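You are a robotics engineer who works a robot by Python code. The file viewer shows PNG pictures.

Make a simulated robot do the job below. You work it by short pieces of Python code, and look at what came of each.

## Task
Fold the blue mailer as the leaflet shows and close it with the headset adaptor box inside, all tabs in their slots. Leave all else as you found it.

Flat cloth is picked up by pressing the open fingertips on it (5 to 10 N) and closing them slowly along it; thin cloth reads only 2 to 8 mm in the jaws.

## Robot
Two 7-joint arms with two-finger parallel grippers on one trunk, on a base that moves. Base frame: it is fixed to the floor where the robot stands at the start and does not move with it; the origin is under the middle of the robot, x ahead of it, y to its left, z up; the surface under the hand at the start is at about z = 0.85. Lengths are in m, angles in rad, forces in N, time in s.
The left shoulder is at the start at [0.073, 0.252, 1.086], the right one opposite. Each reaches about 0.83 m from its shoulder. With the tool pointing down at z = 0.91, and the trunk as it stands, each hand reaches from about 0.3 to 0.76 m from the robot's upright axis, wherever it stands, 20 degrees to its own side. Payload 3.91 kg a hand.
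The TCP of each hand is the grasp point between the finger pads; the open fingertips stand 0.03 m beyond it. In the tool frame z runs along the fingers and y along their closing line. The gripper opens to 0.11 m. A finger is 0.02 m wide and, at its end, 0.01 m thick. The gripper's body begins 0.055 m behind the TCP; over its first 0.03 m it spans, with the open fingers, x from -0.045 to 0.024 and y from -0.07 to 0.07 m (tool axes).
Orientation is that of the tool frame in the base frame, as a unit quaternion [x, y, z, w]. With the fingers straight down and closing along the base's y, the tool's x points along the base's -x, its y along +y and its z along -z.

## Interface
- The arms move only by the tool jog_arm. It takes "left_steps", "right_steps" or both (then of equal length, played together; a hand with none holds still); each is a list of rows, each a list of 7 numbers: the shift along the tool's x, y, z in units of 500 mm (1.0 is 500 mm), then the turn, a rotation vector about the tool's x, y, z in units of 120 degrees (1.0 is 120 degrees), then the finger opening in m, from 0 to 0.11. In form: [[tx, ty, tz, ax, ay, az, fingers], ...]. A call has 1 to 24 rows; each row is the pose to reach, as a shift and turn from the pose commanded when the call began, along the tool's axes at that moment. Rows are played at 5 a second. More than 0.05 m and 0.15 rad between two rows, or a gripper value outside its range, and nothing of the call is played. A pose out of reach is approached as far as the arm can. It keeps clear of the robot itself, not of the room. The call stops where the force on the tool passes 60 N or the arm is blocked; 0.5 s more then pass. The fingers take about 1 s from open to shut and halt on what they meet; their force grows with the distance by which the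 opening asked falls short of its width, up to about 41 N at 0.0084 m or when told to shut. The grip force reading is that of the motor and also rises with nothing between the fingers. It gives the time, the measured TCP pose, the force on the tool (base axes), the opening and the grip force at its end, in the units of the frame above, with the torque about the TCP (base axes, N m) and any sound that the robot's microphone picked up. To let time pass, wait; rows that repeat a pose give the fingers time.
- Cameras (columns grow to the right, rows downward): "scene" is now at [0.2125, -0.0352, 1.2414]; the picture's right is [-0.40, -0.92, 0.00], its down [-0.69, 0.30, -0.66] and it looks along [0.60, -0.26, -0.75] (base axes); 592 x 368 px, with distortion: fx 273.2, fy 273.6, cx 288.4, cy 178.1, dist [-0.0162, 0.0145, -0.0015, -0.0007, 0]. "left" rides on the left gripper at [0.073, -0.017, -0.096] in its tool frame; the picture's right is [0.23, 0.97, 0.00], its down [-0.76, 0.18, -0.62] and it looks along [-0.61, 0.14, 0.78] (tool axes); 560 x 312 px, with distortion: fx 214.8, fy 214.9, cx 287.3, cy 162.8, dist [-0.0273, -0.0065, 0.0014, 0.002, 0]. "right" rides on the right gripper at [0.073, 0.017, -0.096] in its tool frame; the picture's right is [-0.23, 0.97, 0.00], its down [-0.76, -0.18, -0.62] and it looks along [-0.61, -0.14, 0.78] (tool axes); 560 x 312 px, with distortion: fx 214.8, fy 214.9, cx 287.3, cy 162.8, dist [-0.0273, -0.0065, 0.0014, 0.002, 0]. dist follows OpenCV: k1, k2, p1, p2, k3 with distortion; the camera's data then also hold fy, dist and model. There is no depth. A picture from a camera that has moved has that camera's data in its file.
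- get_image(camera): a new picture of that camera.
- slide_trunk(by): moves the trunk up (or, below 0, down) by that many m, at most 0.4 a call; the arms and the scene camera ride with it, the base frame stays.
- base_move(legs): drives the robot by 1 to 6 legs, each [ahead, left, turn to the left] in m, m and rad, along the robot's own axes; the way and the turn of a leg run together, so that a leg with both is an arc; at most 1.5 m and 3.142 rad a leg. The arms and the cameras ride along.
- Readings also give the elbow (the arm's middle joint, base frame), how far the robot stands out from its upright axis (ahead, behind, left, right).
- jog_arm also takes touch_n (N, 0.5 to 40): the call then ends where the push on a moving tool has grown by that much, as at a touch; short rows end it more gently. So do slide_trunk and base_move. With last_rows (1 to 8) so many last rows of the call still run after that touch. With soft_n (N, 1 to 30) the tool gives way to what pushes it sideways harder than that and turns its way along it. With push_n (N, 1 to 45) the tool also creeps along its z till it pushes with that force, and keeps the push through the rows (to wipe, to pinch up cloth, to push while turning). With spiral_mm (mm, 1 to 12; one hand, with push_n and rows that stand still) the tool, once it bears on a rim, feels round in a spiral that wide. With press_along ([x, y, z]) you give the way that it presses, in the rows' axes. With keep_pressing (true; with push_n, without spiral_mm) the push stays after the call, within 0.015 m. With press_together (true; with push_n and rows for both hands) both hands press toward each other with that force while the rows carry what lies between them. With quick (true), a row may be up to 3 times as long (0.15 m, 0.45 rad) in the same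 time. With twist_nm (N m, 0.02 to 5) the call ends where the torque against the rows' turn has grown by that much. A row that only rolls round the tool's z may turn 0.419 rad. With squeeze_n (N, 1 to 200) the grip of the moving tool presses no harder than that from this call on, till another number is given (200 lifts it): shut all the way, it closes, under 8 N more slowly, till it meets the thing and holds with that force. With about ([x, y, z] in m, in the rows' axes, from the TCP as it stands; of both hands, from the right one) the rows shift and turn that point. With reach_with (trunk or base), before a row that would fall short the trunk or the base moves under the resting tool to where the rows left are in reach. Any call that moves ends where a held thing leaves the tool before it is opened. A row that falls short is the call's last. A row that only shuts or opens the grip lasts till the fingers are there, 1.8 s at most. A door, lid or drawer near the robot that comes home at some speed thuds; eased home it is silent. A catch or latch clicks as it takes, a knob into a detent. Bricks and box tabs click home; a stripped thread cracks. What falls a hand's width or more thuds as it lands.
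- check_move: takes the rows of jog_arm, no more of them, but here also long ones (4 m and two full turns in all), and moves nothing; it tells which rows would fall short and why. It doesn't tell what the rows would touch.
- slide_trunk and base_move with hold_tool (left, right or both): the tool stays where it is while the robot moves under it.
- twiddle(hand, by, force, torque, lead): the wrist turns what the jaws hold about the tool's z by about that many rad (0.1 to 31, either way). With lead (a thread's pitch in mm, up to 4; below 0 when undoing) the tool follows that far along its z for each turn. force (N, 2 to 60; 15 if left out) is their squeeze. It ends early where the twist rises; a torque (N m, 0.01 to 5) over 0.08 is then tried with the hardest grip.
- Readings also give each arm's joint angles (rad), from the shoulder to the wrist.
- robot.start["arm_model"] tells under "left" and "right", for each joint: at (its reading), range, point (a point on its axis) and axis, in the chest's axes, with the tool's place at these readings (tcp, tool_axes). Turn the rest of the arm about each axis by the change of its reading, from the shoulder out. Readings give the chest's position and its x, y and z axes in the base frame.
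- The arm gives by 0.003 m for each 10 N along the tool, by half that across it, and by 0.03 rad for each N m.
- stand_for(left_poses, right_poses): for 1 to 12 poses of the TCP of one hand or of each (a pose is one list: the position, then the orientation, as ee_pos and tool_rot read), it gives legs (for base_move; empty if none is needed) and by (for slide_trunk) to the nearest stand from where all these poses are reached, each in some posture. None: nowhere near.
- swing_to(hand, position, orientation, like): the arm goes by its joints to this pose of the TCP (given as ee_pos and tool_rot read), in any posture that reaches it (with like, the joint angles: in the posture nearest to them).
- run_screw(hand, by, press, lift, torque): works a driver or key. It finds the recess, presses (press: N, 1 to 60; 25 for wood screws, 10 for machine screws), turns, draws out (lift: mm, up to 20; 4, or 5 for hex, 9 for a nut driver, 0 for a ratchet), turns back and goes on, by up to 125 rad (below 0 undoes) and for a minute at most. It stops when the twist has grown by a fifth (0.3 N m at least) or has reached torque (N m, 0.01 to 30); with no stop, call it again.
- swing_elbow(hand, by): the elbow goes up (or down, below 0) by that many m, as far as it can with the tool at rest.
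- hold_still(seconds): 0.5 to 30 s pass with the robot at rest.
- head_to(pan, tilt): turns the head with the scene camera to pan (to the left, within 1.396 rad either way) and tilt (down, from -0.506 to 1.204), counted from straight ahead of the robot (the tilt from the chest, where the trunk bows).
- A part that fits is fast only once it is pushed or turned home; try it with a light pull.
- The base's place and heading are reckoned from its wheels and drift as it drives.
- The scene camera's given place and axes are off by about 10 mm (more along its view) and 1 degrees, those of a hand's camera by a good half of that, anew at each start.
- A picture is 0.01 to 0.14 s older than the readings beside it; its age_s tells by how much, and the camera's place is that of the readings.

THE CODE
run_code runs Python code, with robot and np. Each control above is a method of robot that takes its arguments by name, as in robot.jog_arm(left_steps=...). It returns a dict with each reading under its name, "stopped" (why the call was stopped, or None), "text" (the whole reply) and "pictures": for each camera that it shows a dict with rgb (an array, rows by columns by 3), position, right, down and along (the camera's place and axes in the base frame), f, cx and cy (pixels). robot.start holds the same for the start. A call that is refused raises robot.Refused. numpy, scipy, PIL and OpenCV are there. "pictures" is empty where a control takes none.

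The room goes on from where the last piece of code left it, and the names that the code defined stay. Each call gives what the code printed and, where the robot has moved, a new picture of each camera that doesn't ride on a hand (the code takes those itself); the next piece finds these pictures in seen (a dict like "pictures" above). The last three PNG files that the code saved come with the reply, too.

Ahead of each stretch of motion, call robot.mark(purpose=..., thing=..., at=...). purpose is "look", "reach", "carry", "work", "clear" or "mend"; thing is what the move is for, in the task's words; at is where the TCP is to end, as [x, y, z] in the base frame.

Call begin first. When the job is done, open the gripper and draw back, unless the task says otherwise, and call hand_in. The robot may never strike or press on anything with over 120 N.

Request:
begin()

```text
The code runs in /workdir/runs/start0.
time_s: 0.0
left_ee_pos: [0.365, -0.0054, 1.0943]
left_tool_rot: [0.0, 1.0, 0.0, -0.001]
left_wrist_force: [-0.7, 0.0, 0.7]
left_ft_torque: [-0.01, -0.02, -0.01]
left_opening: 0.1102
left_finger_force: 0.1
left_joint angles: [2.34, 0.171, -1.19, 1.836, -1.22, 1.901, -1.374]
left_elbow: [0.3942, 0.2832, 1.1744]
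right_ee_pos: [0.4294, -0.4367, 1.0214]
right_tool_rot: [0.0, 1.0, 0.0, 0.001]
right_wrist_force: [0.3, 0.1, 0.0]
right_ft_torque: [-0.02, 0.0, -0.06]
right_opening: 0.1101
right_finger_force: 0.0
right_joint angles: [0.25, 2.005, 0.382, 1.906, 1.984, -1.496, 0.464]
right_elbow: [0.1446, -0.5468, 1.2218]
trunk travel left (down, up): [-0.35, 0.164]
robot x, y, heading: [-0.0011, 0.0026, -0.0]
stands out: [0.479, 0.306, 0.346, 0.627]
chest position: [0.057, 0.0001, 1.0969]
chest axes: [[0.8595, 0.0, -0.5112], [0.0, 1.0, 0.0], [0.5112, 0.0, 0.8595]]
head pan, tilt: [-0.412, 0.853]
at 0 s; pictures: scene
```

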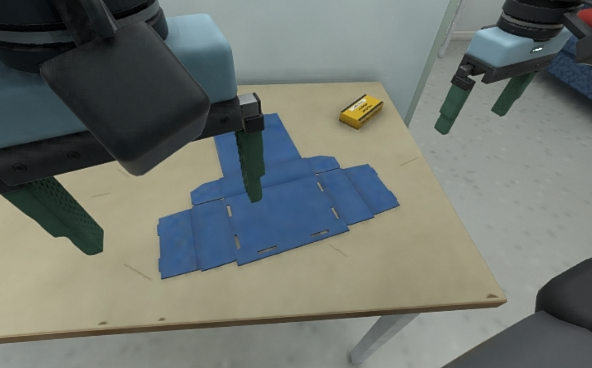

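```python
from PIL import Image
import cv2, json
print(robot.start.keys())
for c in ['scene','left','right']:
    r=robot.get_image(camera=c)
    p=r['pictures'][c]
    print({k:v for k,v in p.items() if k!='rgb'})
    Image.fromarray(p['rgb']).resize((p['rgb'].shape[1]*2,p['rgb'].shape[0]*2),Image.LANCZOS).save(f'{c}.png')
print(robot.start['arm_model'])
print(r['text'])
```

```text
dict_keys(['stopped', 'text', 'time_s', 'left_ee_pos', 'left_tool_rot', 'left_wrist_force', 'left_ft_torque', 'left_opening', 'left_finger_force', 'left_joint angles', 'left_elbow', 'right_ee_pos', 'right_tool_rot', 'right_wrist_force', 'right_ft_torque', 'right_opening', 'right_finger_force', 'right_joint angles', 'right_elbow', 'trunk travel left (down, up)', 'robot x, y, heading', 'stands out', 'chest position', 'chest axes', 'head pan, tilt', 'pictures', 'arm_model'])
{'position': array([ 0.2125, -0.0352,  1.2414]), 'right': array([-0.4009, -0.9161,  0.    ]), 'down': array([-0.6903,  0.3021, -0.6575]), 'along': array([ 0.6023, -0.2636, -0.7535]), 'f': 273.2, 'cx': 288.4, 'cy': 178.1, 'fy': 273.6, 'dist': array([-0.0162,  0.0145, -0.0015, -0.0007,  0.    ]), 'model': 'radial', 'age_s': 0.099}
{'position': array([ 0.2924, -0.0232,  1.1881]), 'right': array([-2.284e-01,  9.736e-01, -2.000e-04]), 'down': array([0.7615, 0.1787, 0.6231]), 'along': array([ 0.6067,  0.1422, -0.7822]), 'f': 214.8, 'cx': 287.3, 'cy': 162.8, 'fy': 214.9, 'dist': array([-0.0273, -0.0065,  0.0014,  0.002 ,  0.    ]), 'model': 'radial', 'age_s': 0.126}
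{'position': array([ 0.357 , -0.4184,  1.117 ]), 'right': array([0.2277, 0.9738, 0.0016]), 'down': array([ 0.7602, -0.1789,  0.6246]), 'along': array([ 0.6085, -0.141 , -0.7809]), 'f': 214.8, 'cx': 287.3, 'cy': 162.8, 'fy': 214.9, 'dist': array([-0.0273, -0.0065,  0.0014,  0.002 ,  0.    ]), 'model': 'radial', 'age_s': 0.128}
{'left': {'at': [2.34084, 0.17122, -1.18997, 1.83539, -1.22016, 1.90136, -1.3734], 'range': [[-1.15192, 2.96706], [-0.40143, 2.56563], [-2.56563, 2.56563], [0.03491, 2.51327], [-2.86234, 2.86234], [-2.00713, 2.00713], [-3.00197, 3.00197]], 'point': [[0.02, 0.182, 0.0], [0.02, 0.252, 0.0], [0.0906, 0.269, 0.0685], [0.251, 0.2812, 0.2396], [0.2384, 0.1878, 0.2806], [0.1705, -0.0059, 0.3191], [0.1986, -0.0059, 0.2718]], 'axis': [[0.0, -1.0, 0.0], [-0.6962, 0.0, 0.7178], [-0.7073, -0.1703, -0.686], [0.6918, -0.3663, -0.6223], [0.3252, 0.9275, -0.1845], [0.8431, -0.196, 0.5007], [-0.5106, 0.0, 0.8598]], 'slides': [False, False, False, False, False, False, False], 'tcp': [0.2675, -0.0059, 0.1557], 'tool_axes': [[-0.8598, -0.0001, -0.5106], [-0.0001, 1.0, -0.0001], [0.5106, 0.0, -0.8598]]}, 'right': {'at': [0.24976, 2.00556, 0.3824, 1.90607, 1.98531, -1.49575, 0.46443], 'range': [[-1.15192, 2.96706], [-0.40143, 2.56563], [-2.56563, 2.56563], [0.03491, 2.51327], [-2.86234, 2.86234], [-2.00713, 2.00713], [-3.00197, 3.00197]], 'point': [[0.02, -0.182, 0.0], [0.02, -0.252, 0.0], [0.0096, -0.3426, 0.0407], [0.0098, -0.5491, 0.1525], [0.094, -0.5294, 0.2081], [0.262, -0.436, 0.29], [0.2901, -0.436, 0.2428]], 'axis': [[0.0, -1.0, 0.0], [-0.969, 0.0, -0.2472], [-0.1041, -0.907, 0.4081], [-0.5696, 0.3907, 0.7231], [0.8042, 0.4468, 0.392], [0.3849, -0.894, 0.2293], [0.512, 0.0001, -0.859]], 'slides': [False, False, False, False, False, False, False], 'tcp': [0.3592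, -0.436, 0.1268], 'tool_axes': [[-0.859, -0.0001, -0.512], [-0.0001, 1.0, 0.0], [0.512, 0.0001, -0.859]]}}
taken
at 0 s; pictures: scene.png, left.png, right.png
```

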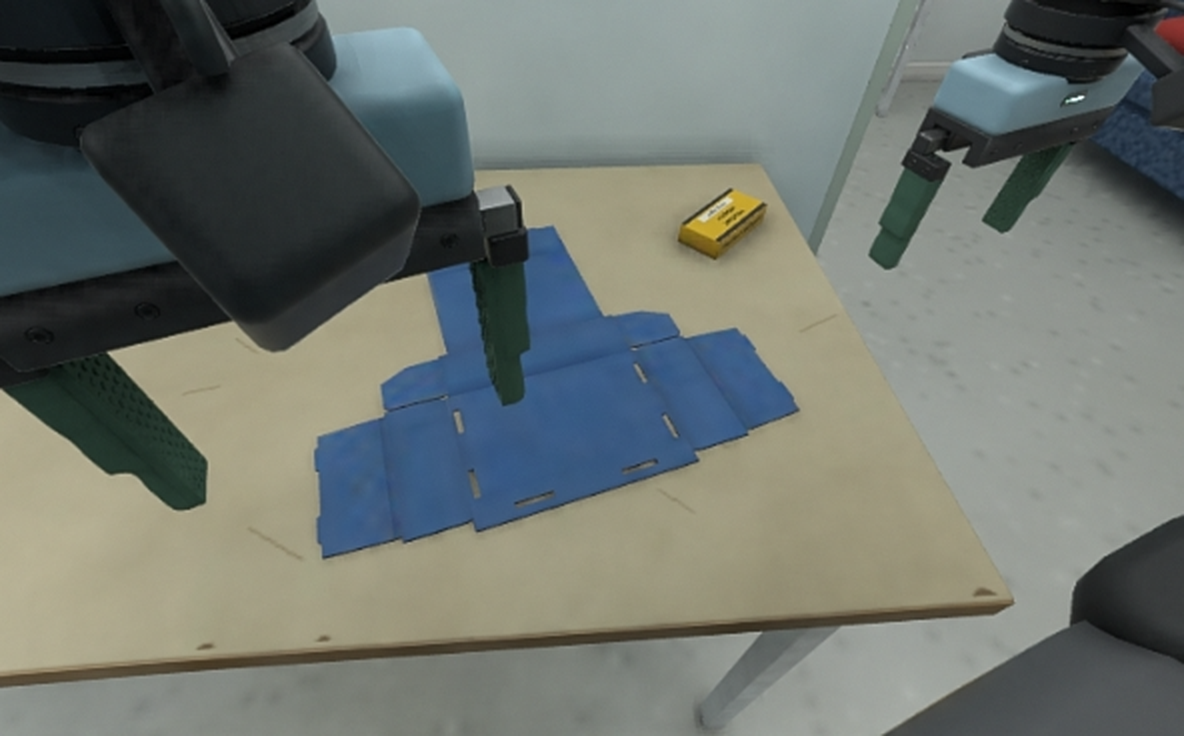

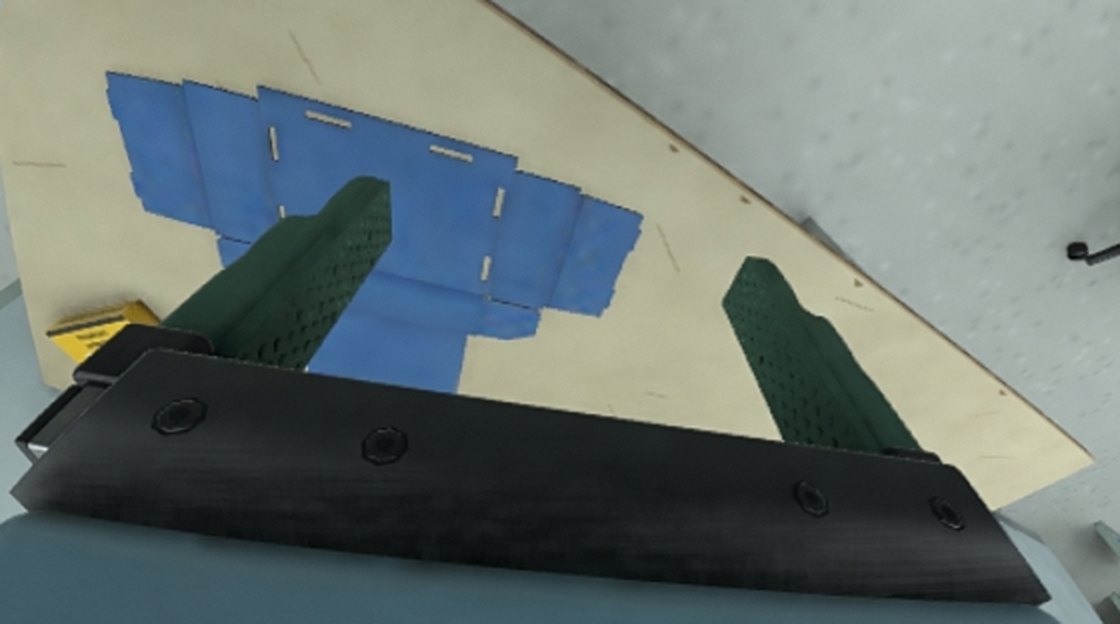

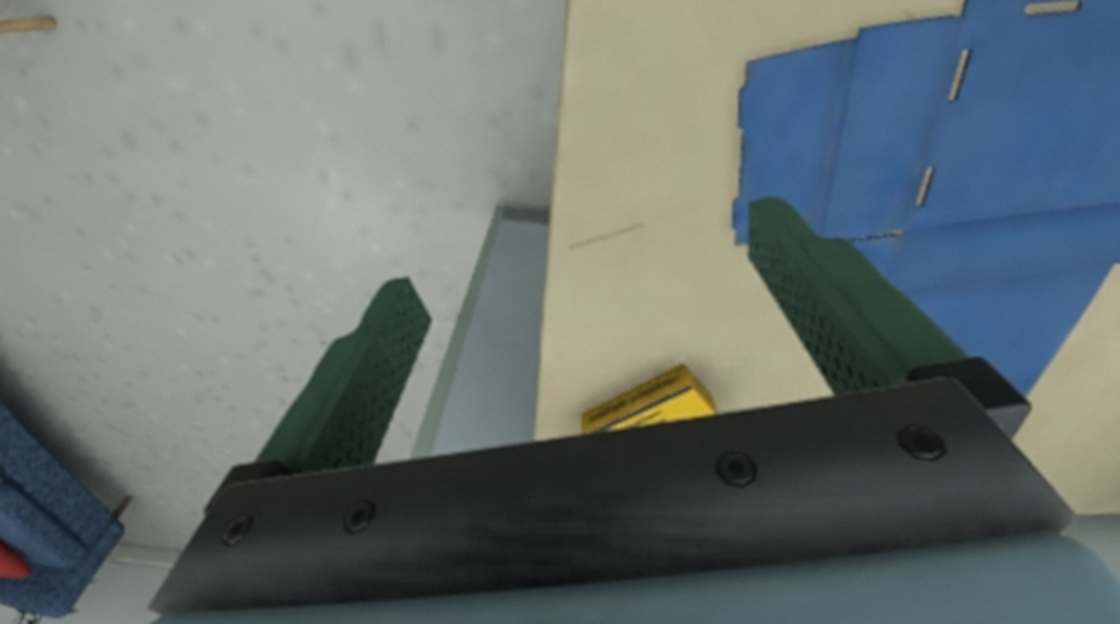

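```python
from scipy.spatial.transform import Rotation as Rot, Slerp
def cam_KD(p):
    return np.array([[p['f'],0,p['cx']],[0,p.get('fy',p['f']),p['cy']],[0,0,1]]), np.array(p.get('dist',np.zeros(5)),float)
def cam_R(p): return np.array([p['right'],p['down'],p['along']])
def proj(p,P):
    K,D=cam_KD(p); P=np.atleast_2d(np.array(P,float))
    Pc=(P-p['position'])@cam_R(p).T
    uv,_=cv2.projectPoints(Pc.reshape(-1,1,3),np.zeros(3),np.zeros(3),K,D)
    uv=uv.reshape(-1,2); uv[Pc[:,2]<0.01]=-1e4
    return uv
def ray(p,uv):
    K,D=cam_KD(p)
    n=cv2.undistortPoints(np.array(uv,float).reshape(-1,1,2),K,D).reshape(-1,2)
    d=np.c_[n,np.ones(len(n))]@cam_R(p)
    return d/np.linalg.norm(d,axis=1)[:,None]
def onz(p,uv,z=0.85):
    d=ray(p,uv); t=(z-p['position'][2])/d[:,2]
    return p['position']+d*t[:,None]
def topview(p,x0,x1,y0,y1,z=0.85,s=1500,name=None,grid=0.05):
    xs=np.arange(x1,x0,-1/s); ys=np.arange(y1,y0,-1/s)
    X,Y=np.meshgrid(xs,ys,indexing='ij')
    uv=proj(p,np.c_[X.ravel(),Y.ravel(),np.full(X.size,z)]).reshape(*X.shape,2).astype(np.float32)
    im=cv2.remap(p['rgb'],uv[...,0],uv[...,1],cv2.INTER_CUBIC).copy()
    if grid:
        for x in np.arange(np.ceil(x0/grid)*grid,x1,grid):
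            r=int((x1-x)*s); cv2.line(im,(0,r),(8,r),(255,0,0),1); cv2.putText(im,f'{x:.2f}',(10,r+4),0,0.4,(255,0,0),1)
        for y in np.arange(np.ceil(y0/grid)*grid,y1,grid):
            c=int((y1-y)*s); cv2.line(im,(c,0),(c,8),(255,0,0),1); cv2.putText(im,f'{y:.2f}',(c-15,20),0,0.4,(255,0,0),1)
    if name: Image.fromarray(im).save(name)
    return im
def pic(c):
    return robot.get_image(camera=c)['pictures'][c]
def save(p,name,k=2,box=None):
    im=Image.fromarray(p['rgb'] if isinstance(p,dict) else p)
    if box: im=im.crop(box)
    im.resize((int(im.width*k),int(im.height*k)),Image.LANCZOS).save(name)
S0=pic('scene');L0=pic('left');R0=pic('right')
topview(S0,0.2,0.9,-0.55,0.3,s=1200,name='a.png');topview(L0,0.2,0.9,-0.55,0.6,s=1000,name='b.png');topview(R0,0.2,0.9,-0.55,0.3,s=1200,name='c.png')
```

```text
at 0 s; pictures: a.png, b.png, c.png
```

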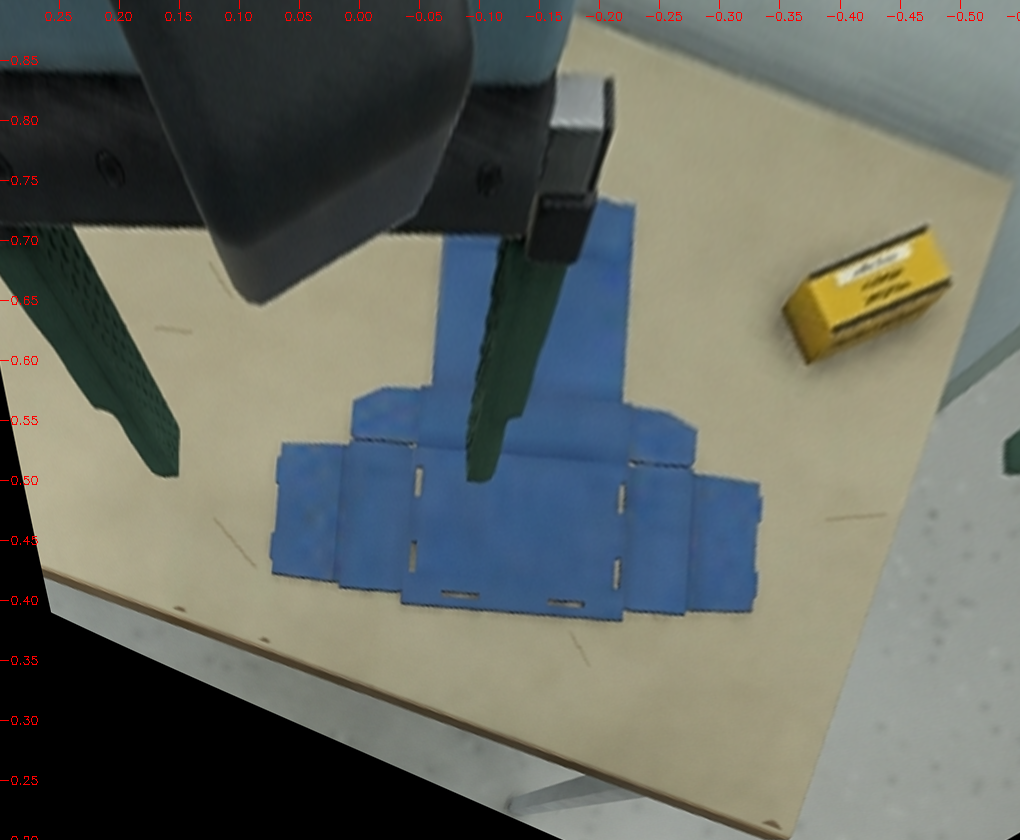

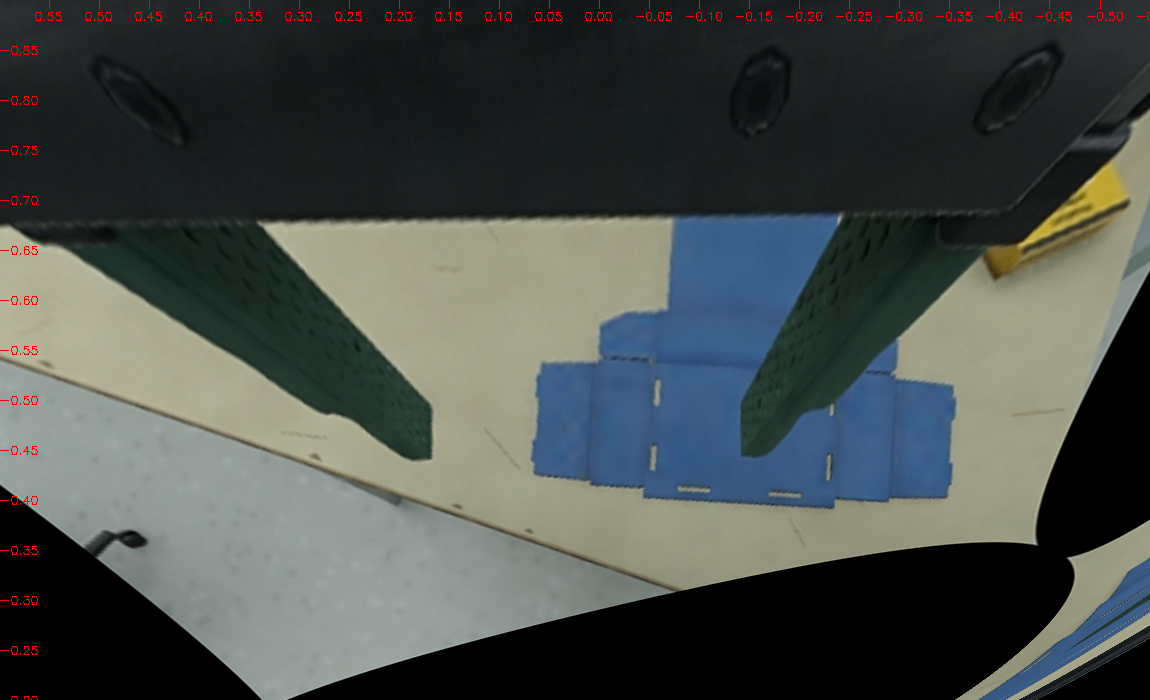

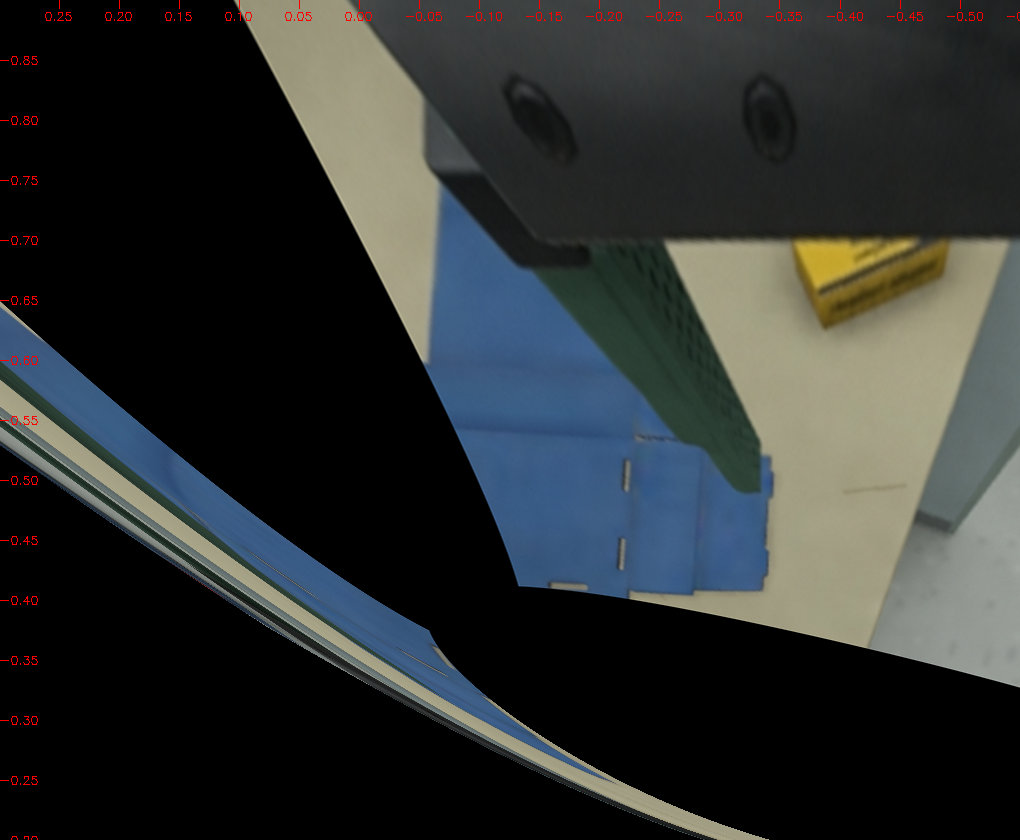

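```python
last=dict(robot.start)
CMD={h:[np.array(last[h+'_ee_pos'],float),Rot.from_quat(last[h+'_tool_rot']),0.11] for h in ('left','right')}
def sync(h,r=None):
    r=r or last
    CMD[h][0]=np.array(r[h+'_ee_pos'],float); CMD[h][1]=Rot.from_quat(r[h+'_tool_rot'])
def interp(h,wps,step=0.04,rstep=0.13,start=None):
    p0,R0_,g0=start or CMD[h]; out=[]
    for w in wps:
        p1=np.array(w[0],float) if w[0] is not None else p0
        R1=w[1] if len(w)>1 and w[1] is not None else R0_
        g1=w[2] if len(w)>2 and w[2] is not None else g0
        rv=(R0_.inv()*R1).as_rotvec()
        n=max(1,int(np.ceil(np.linalg.norm(p1-p0)/step-1e-6)),int(np.ceil(np.linalg.norm(rv)/rstep-1e-6)))
        if len(w)>3: n=max(n,w[3])
        for i in range(1,n+1):
            t=i/n; out.append((p0+(p1-p0)*t,R0_*Rot.from_rotvec(rv*t),g0+(g1-g0)*t))
        p0,R0_,g0=p1,R1,g1
    return out
def torows(h,poses):
    p0,R0_,_=CMD[h]
    return [[*map(float,R0_.inv().apply(p-p0)/0.5),*map(float,(R0_.inv()*R).as_rotvec()/(2*np.pi/3)),float(np.clip(g,0,0.11))] for p,R,g in poses]
def brief(r,hs=('left','right')):
    for h in hs:
        print(h,'pos',np.round(r[h+'_ee_pos'],4),'q',np.round(r[h+'_tool_rot'],3),'F',r[h+'_wrist_force'],'open',r[h+'_opening'],'gf',r[h+'_finger_force'],'err',np.round((np.array(r[h+'_ee_pos'])-CMD[h][0])*1000,1))
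    ex={k:v for k,v in r.items() if not k.startswith(('left_','right_')) and k not in ('text','pictures','trunk travel left (down, up)','robot x, y, heading','stands out','chest position','chest axes','head pan, tilt')}
    print(ex)
def play(L=None,R=None,quiet=False,**kw):
    global last
    P={h:list(v) for h,v in (('left',L),('right',R)) if v}
    n=max(len(v) for v in P.values())
    for h in P: P[h]+= [P[h][-1]]*(n-len(P[h]))
    nch=int(np.ceil(n/24)); sz=int(np.ceil(n/nch))
    for i in range(0,n,sz):
        a={h+'_steps':torows(h,P[h][i:i+sz]) for h in P}
        r=robot.jog_arm(**a,**kw); last=r
        if r['stopped']:
            for h in P: sync(h,r); CMD[h][2]=P[h][min(n,i+sz)-1][2]
            print('STOPPED',r['stopped']); break
        for h in P: CMD[h]=list(P[h][min(n,i+sz)-1])
    if not quiet: brief(r,tuple(P))
    return r
DOWN=Rot.from_quat([0,1,0,0])
robot.mark(purpose='look',thing='leaflet',at=[0.40,0.26,1.06])
r=play(L=interp('left',[([0.40,0.26,1.06],DOWN,0.11)]))
print(r['text'])
S1=pic('scene');L1=pic('left');save(S1,'a.png');save(L1,'b.png')
```

```text
left pos [0.4003 0.2586 1.0609] q [ 0.     1.     0.    -0.001] F [-0.4, -0.2, -0.5] open 0.1102 gf 0.1 err [ 0.3 -1.4  0.9]
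{'stopped': None, 'time_s': 2.0, "left joints allow a turn about the tool's z of": [1.047, -5.061]}
time_s: 2.0
left_ee_pos: [0.4003, 0.2586, 1.0609]
left_tool_rot: [0.0, 1.0, 0.0, -0.001]
left_wrist_force: [-0.4, -0.2, -0.5]
left_ft_torque: [0.01, 0.03, -0.01]
left_opening: 0.1102
left_finger_force: 0.1
left_joint angles: [2.381, 1.009, -1.349, 2.119, -1.194, 1.871, -1.957]
left_elbow: [0.264, 0.5167, 1.146]
right_ee_pos: [0.4294, -0.437, 1.0212]
right_tool_rot: [0.0, 1.0, 0.0, 0.001]
right_wrist_force: [-0.3, -0.6, -0.9]
right_ft_torque: [0.0, 0.01, 0.01]
right_opening: 0.1101
right_finger_force: 0.1
right_joint angles: [0.246, 2.005, 0.38, 1.908, 1.983, -1.492, 0.464]
right_elbow: [0.1434, -0.5528, 1.2213]
left joints allow a turn about the tool's z of: [1.047, -5.061]
trunk travel left (down, up): [-0.35, 0.164]
robot x, y, heading: [-0.0011, 0.0025, -0.0]
stands out: [0.479, 0.306, 0.587, 0.627]
chest position: [0.0554, -0.0004, 1.0982]
chest axes: [[0.8604, 0.0001, -0.5096], [0.0, 1.0, 0.0002], [0.5096, -0.0002, 0.8604]]
head pan, tilt: [-0.412, 0.853]
at 2 s; pictures: scene, a.png, b.png
```

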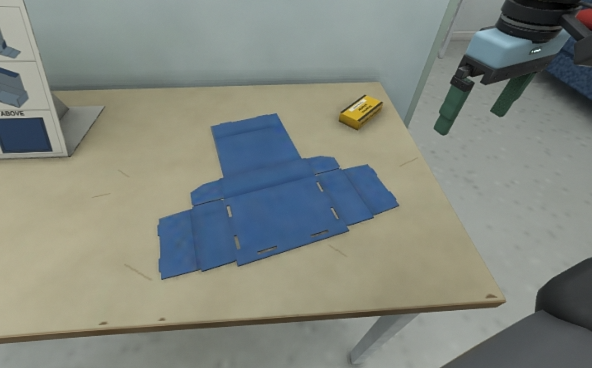

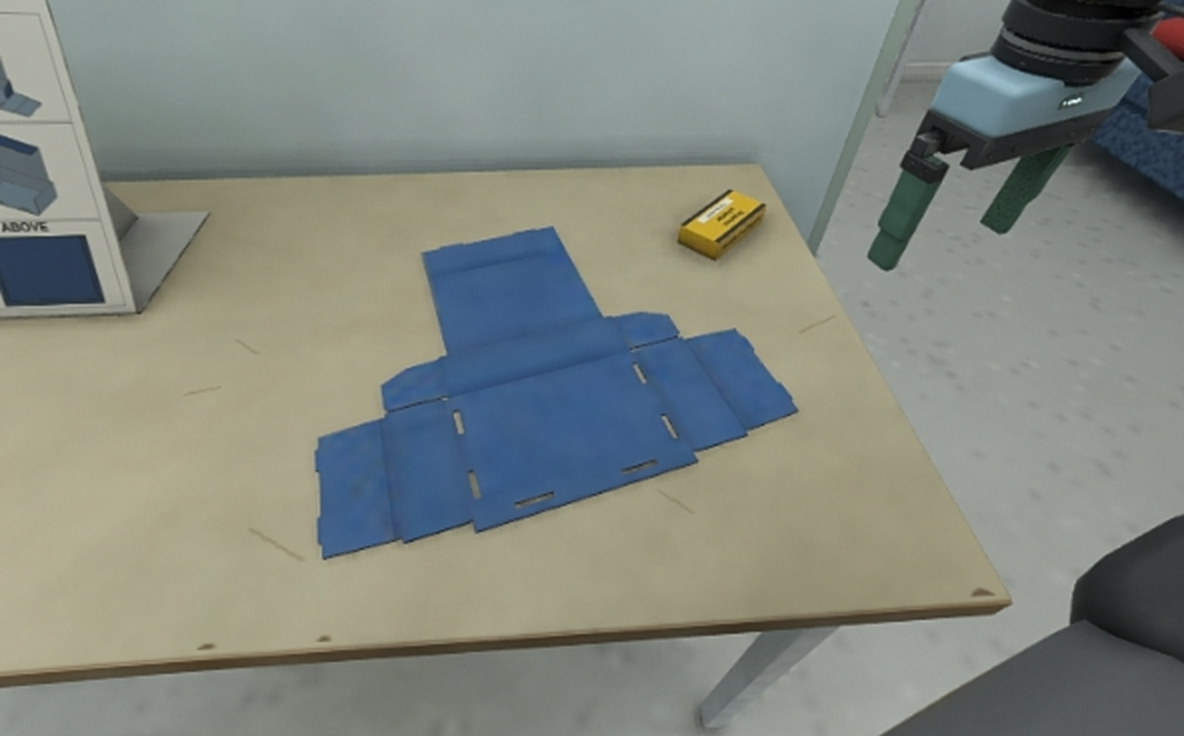

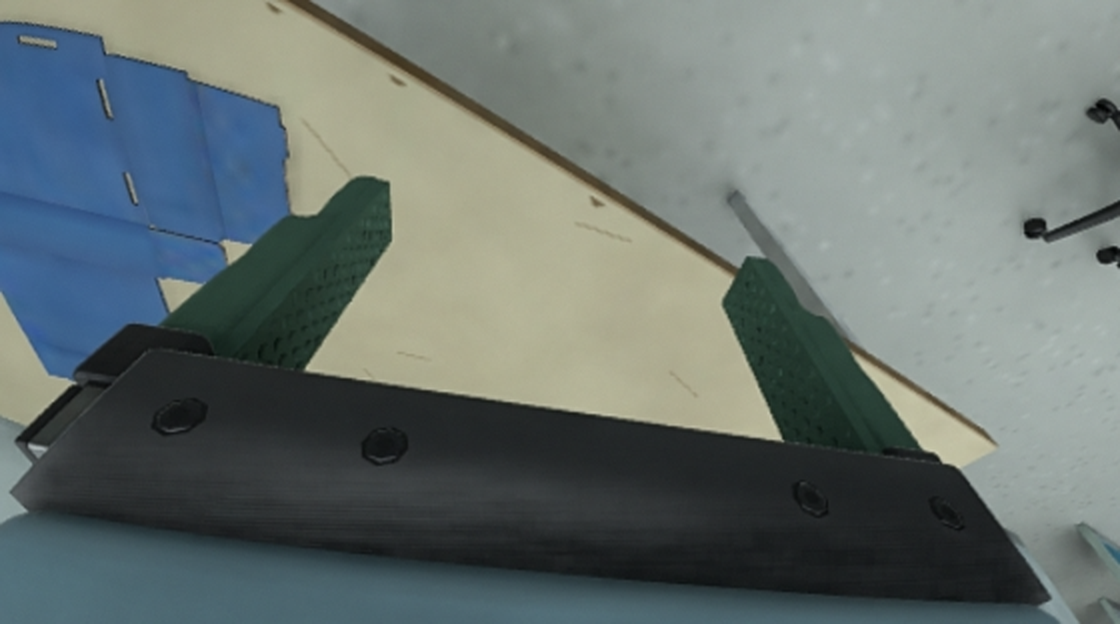

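```python
print(onz(S1,[[68,156],[104,106]]))
robot.mark(purpose='look',thing='leaflet',at=[0.40,0.26,1.06])
r=robot.head_to(pan=0.38,tilt=0.45); last=r
S2=pic('scene');save(S2,'a.png',2.5)
print({k:v for k,v in S2.items() if k!='rgb'})
```

```text
[[0.76275215 0.21857699 0.85      ]
 [0.92700359 0.15175357 0.85      ]]
{'position': array([0.2294, 0.0392, 1.2826]), 'right': array([ 0.3716, -0.9284,  0.    ]), 'down': array([-0.4039, -0.1617, -0.9004]), 'along': array([ 0.8359,  0.3346, -0.435 ]), 'f': 273.2, 'cx': 288.4, 'cy': 178.1, 'fy': 273.6, 'dist': array([-0.0162,  0.0145, -0.0015, -0.0007,  0.    ]), 'model': 'radial', 'age_s': 0.1}
at 4 s; pictures: scene, a.png
```

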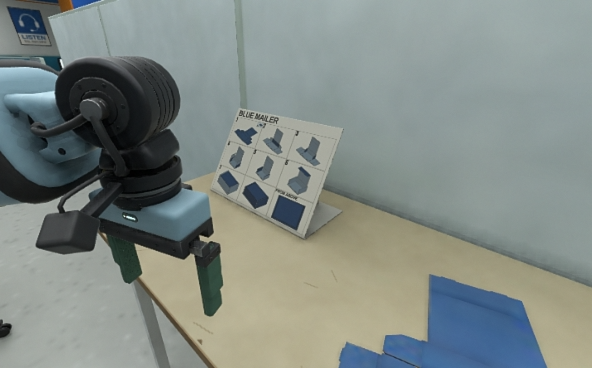

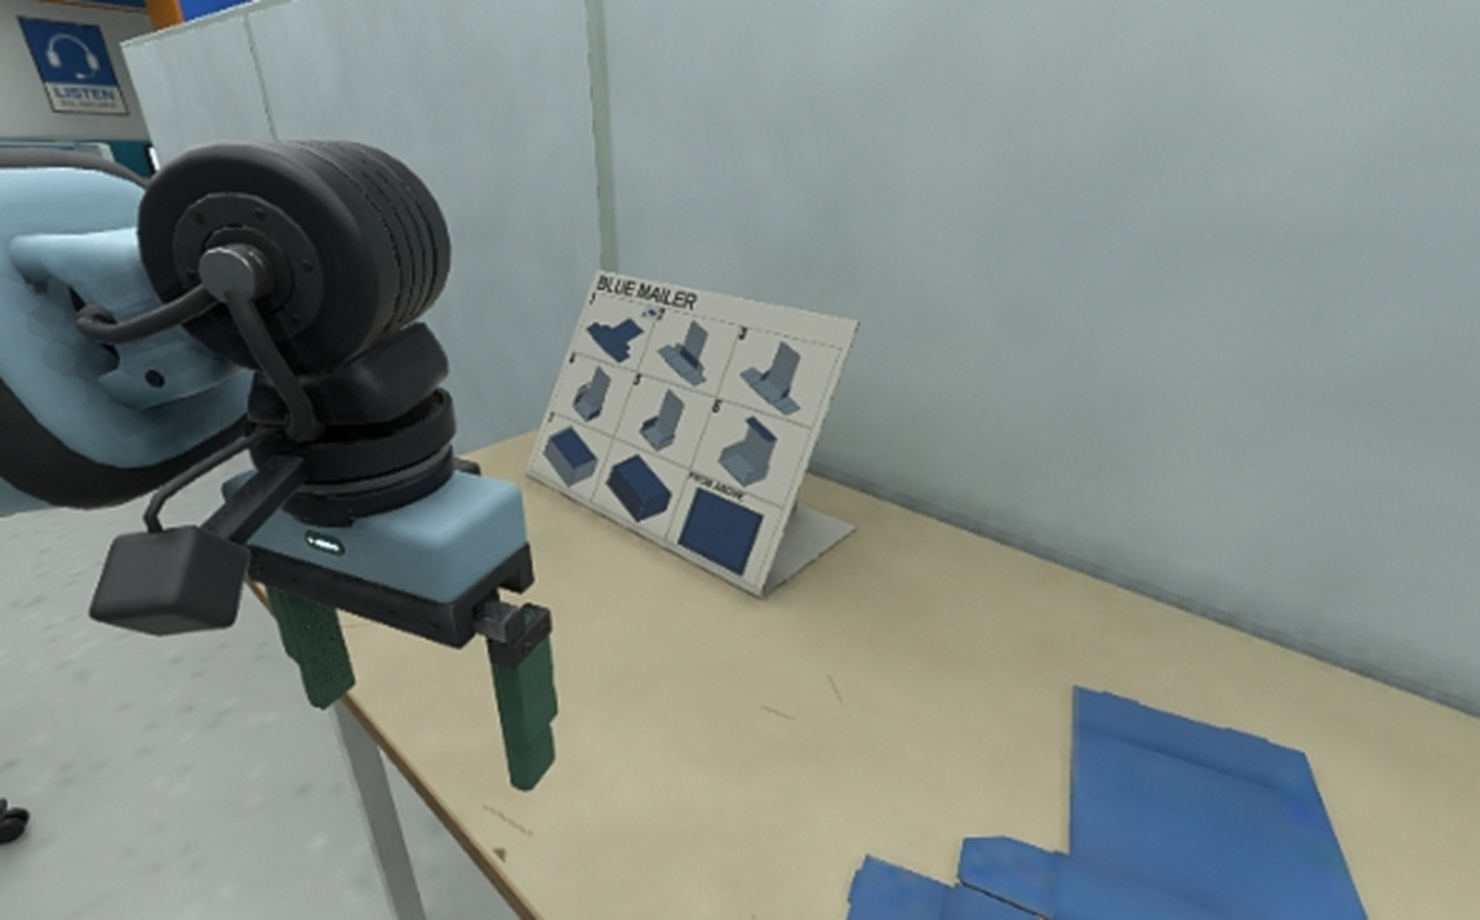

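```python
def avgpic(c,n=6):
    ps=[pic(c) for _ in range(n)]
    p=dict(ps[0]); p['rgb']=np.mean([q['rgb'] for q in ps],0).round().astype(np.uint8); return p
S2=avgpic('scene',8)
src=np.float32([[598,270],[858,321],[763,597],[526,474]])/2.5-0.3
W,H=1400,1150
M=cv2.getPerspectiveTransform(src,np.float32([[0,0],[W,0],[W,H],[0,H]]))
im=cv2.warpPerspective(S2['rgb'],M,(W,H),flags=cv2.INTER_LANCZOS4)
Image.fromarray(im).save('a.png')
print(onz(S2,src[2:]))
```

```text
[[0.75402532 0.20472243 0.85      ]
 [0.88260979 0.58382906 0.85      ]]
at 4 s; pictures: a.png
```

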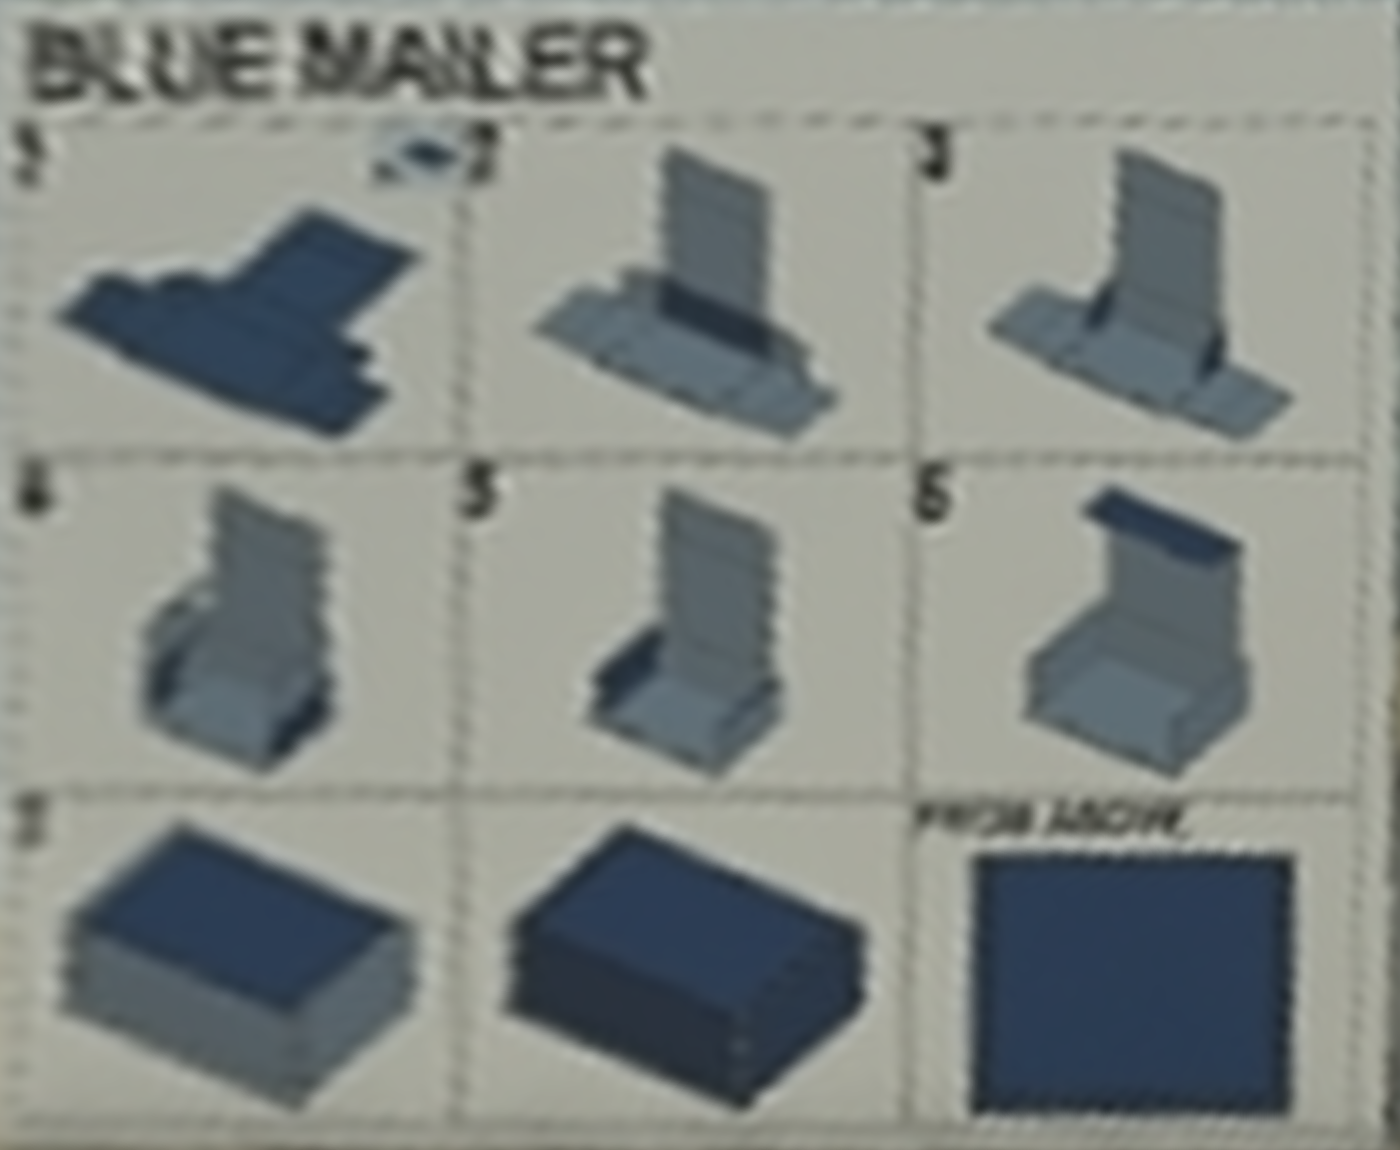

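```python
save(S2,'c.png',10,(225,105,290,160))
robot.mark(purpose='look',thing='blue mailer',at=[0.40,0.26,1.06])
r=robot.head_to(pan=-0.33,tilt=0.88); last=r
S3=avgpic('scene',8); L1=avgpic('left',6); R1=avgpic('right',6)
save(S3,'a.png',5,(150,80,450,290))
save(L1,'b.png',6,(0,0,200,220))
print({k:v for k,v in S3.items() if k!='rgb'})
```

```text
{'position': array([ 0.213 , -0.028 ,  1.2409]), 'right': array([-0.3253, -0.9456,  0.    ]), 'down': array([-0.7282,  0.2505, -0.638 ]), 'along': array([ 0.6033, -0.2075, -0.77  ]), 'f': 273.2, 'cx': 288.4, 'cy': 178.1, 'fy': 273.6, 'dist': array([-0.0162,  0.0145, -0.0015, -0.0007,  0.    ]), 'model': 'radial', 'age_s': 0.132}
at 5 s; pictures: scene, c.png, a.png, b.png
```

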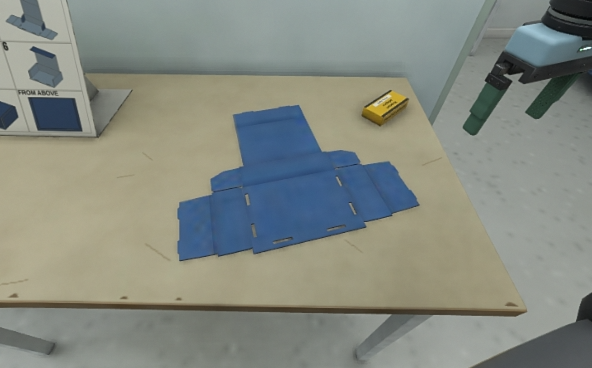

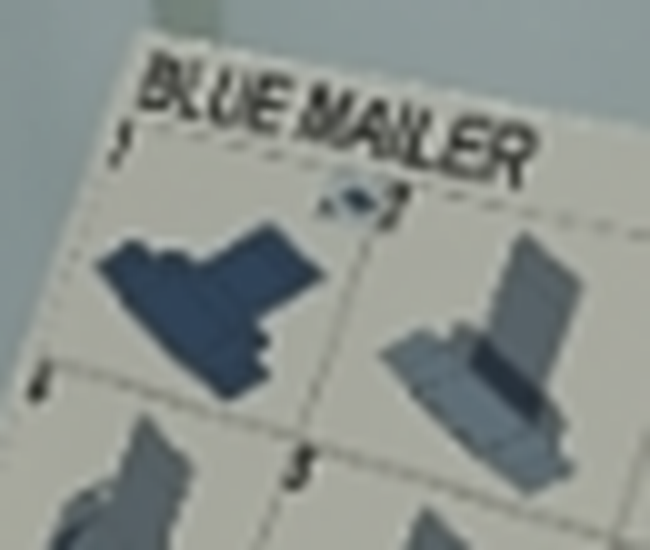

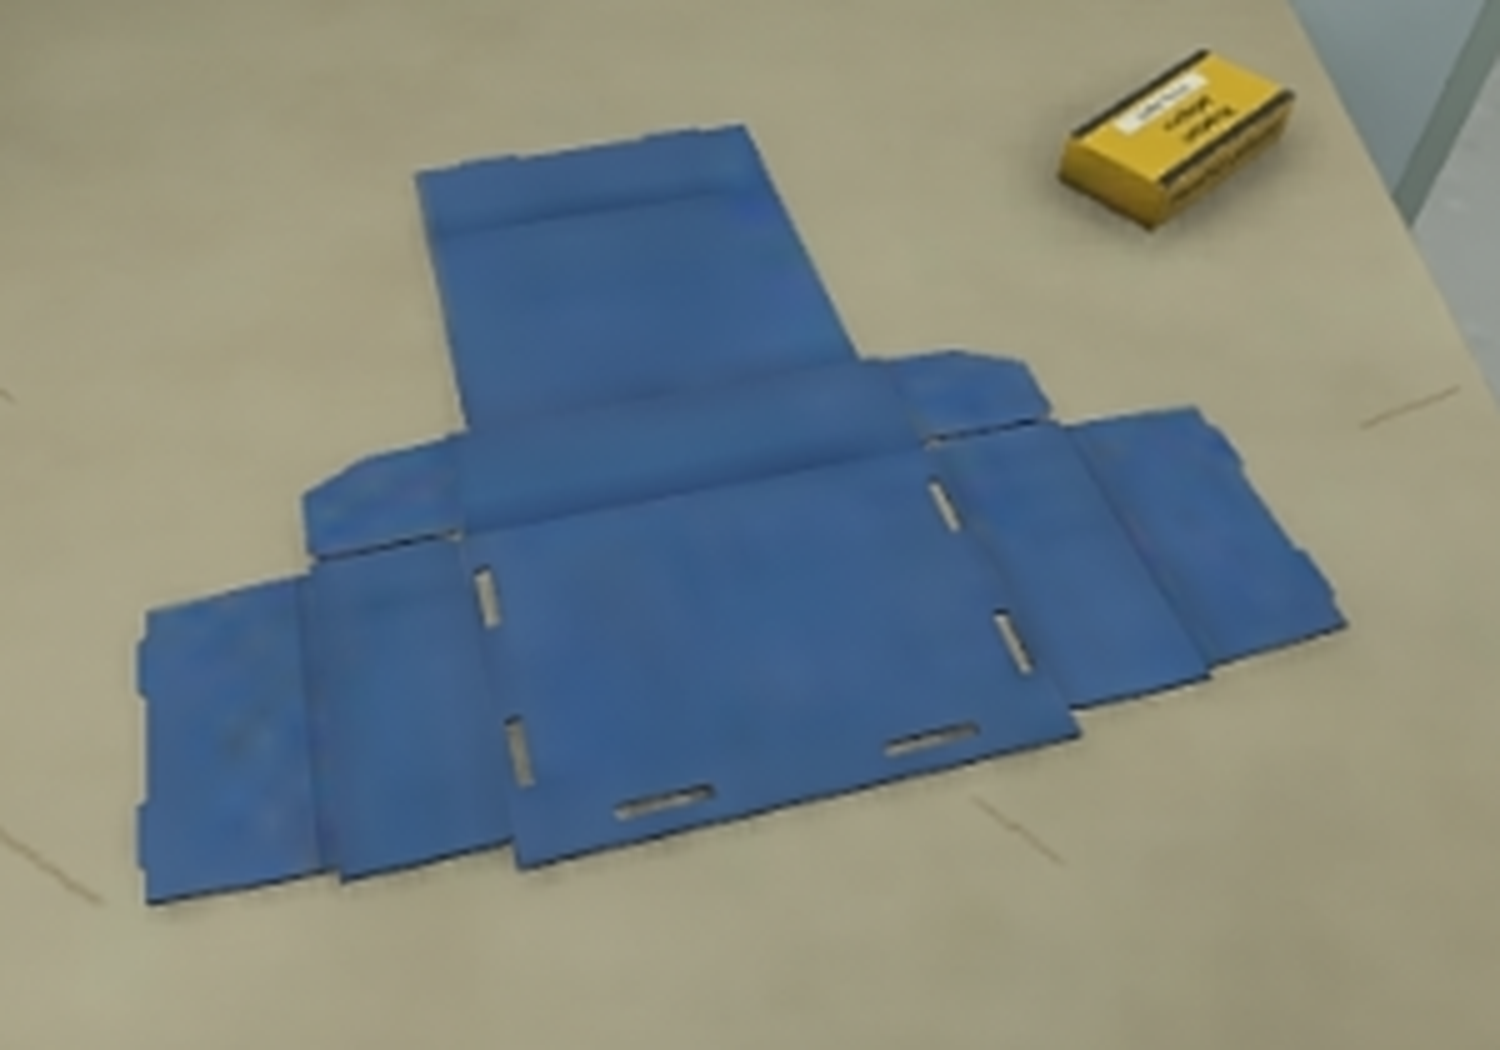

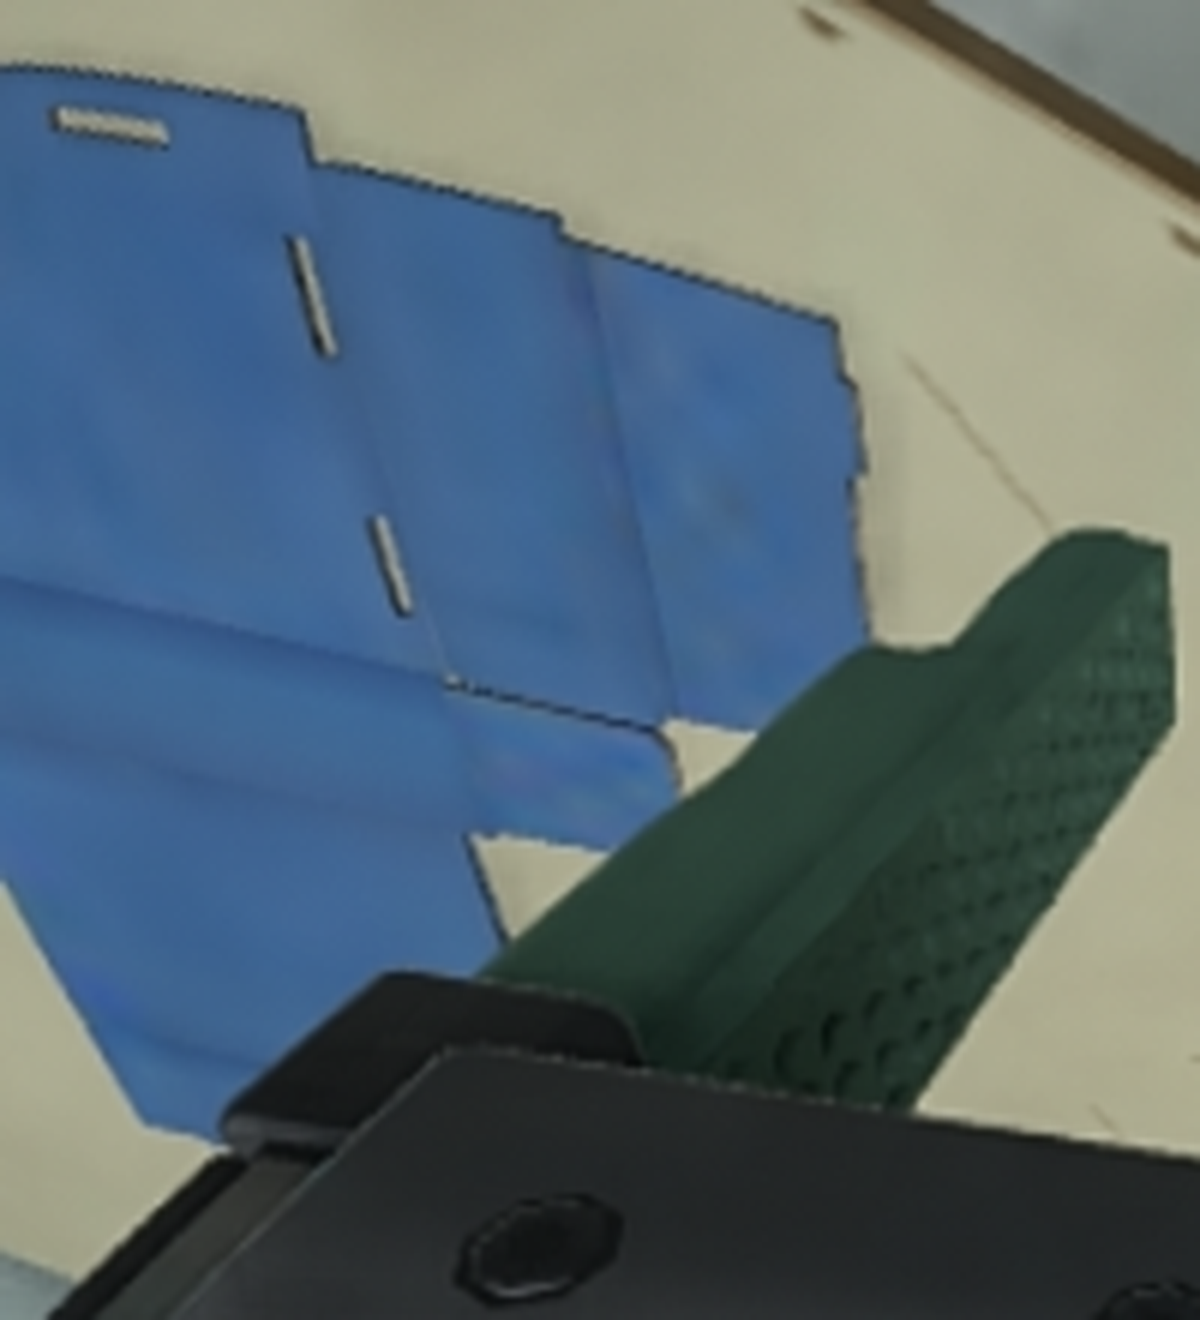

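```python
save(L0,'a.png',4.5,(30,10,360,210))
save(R1,'b.png',6,(270,0,560,230))
```

```text
at 5 s; pictures: a.png, b.png
```

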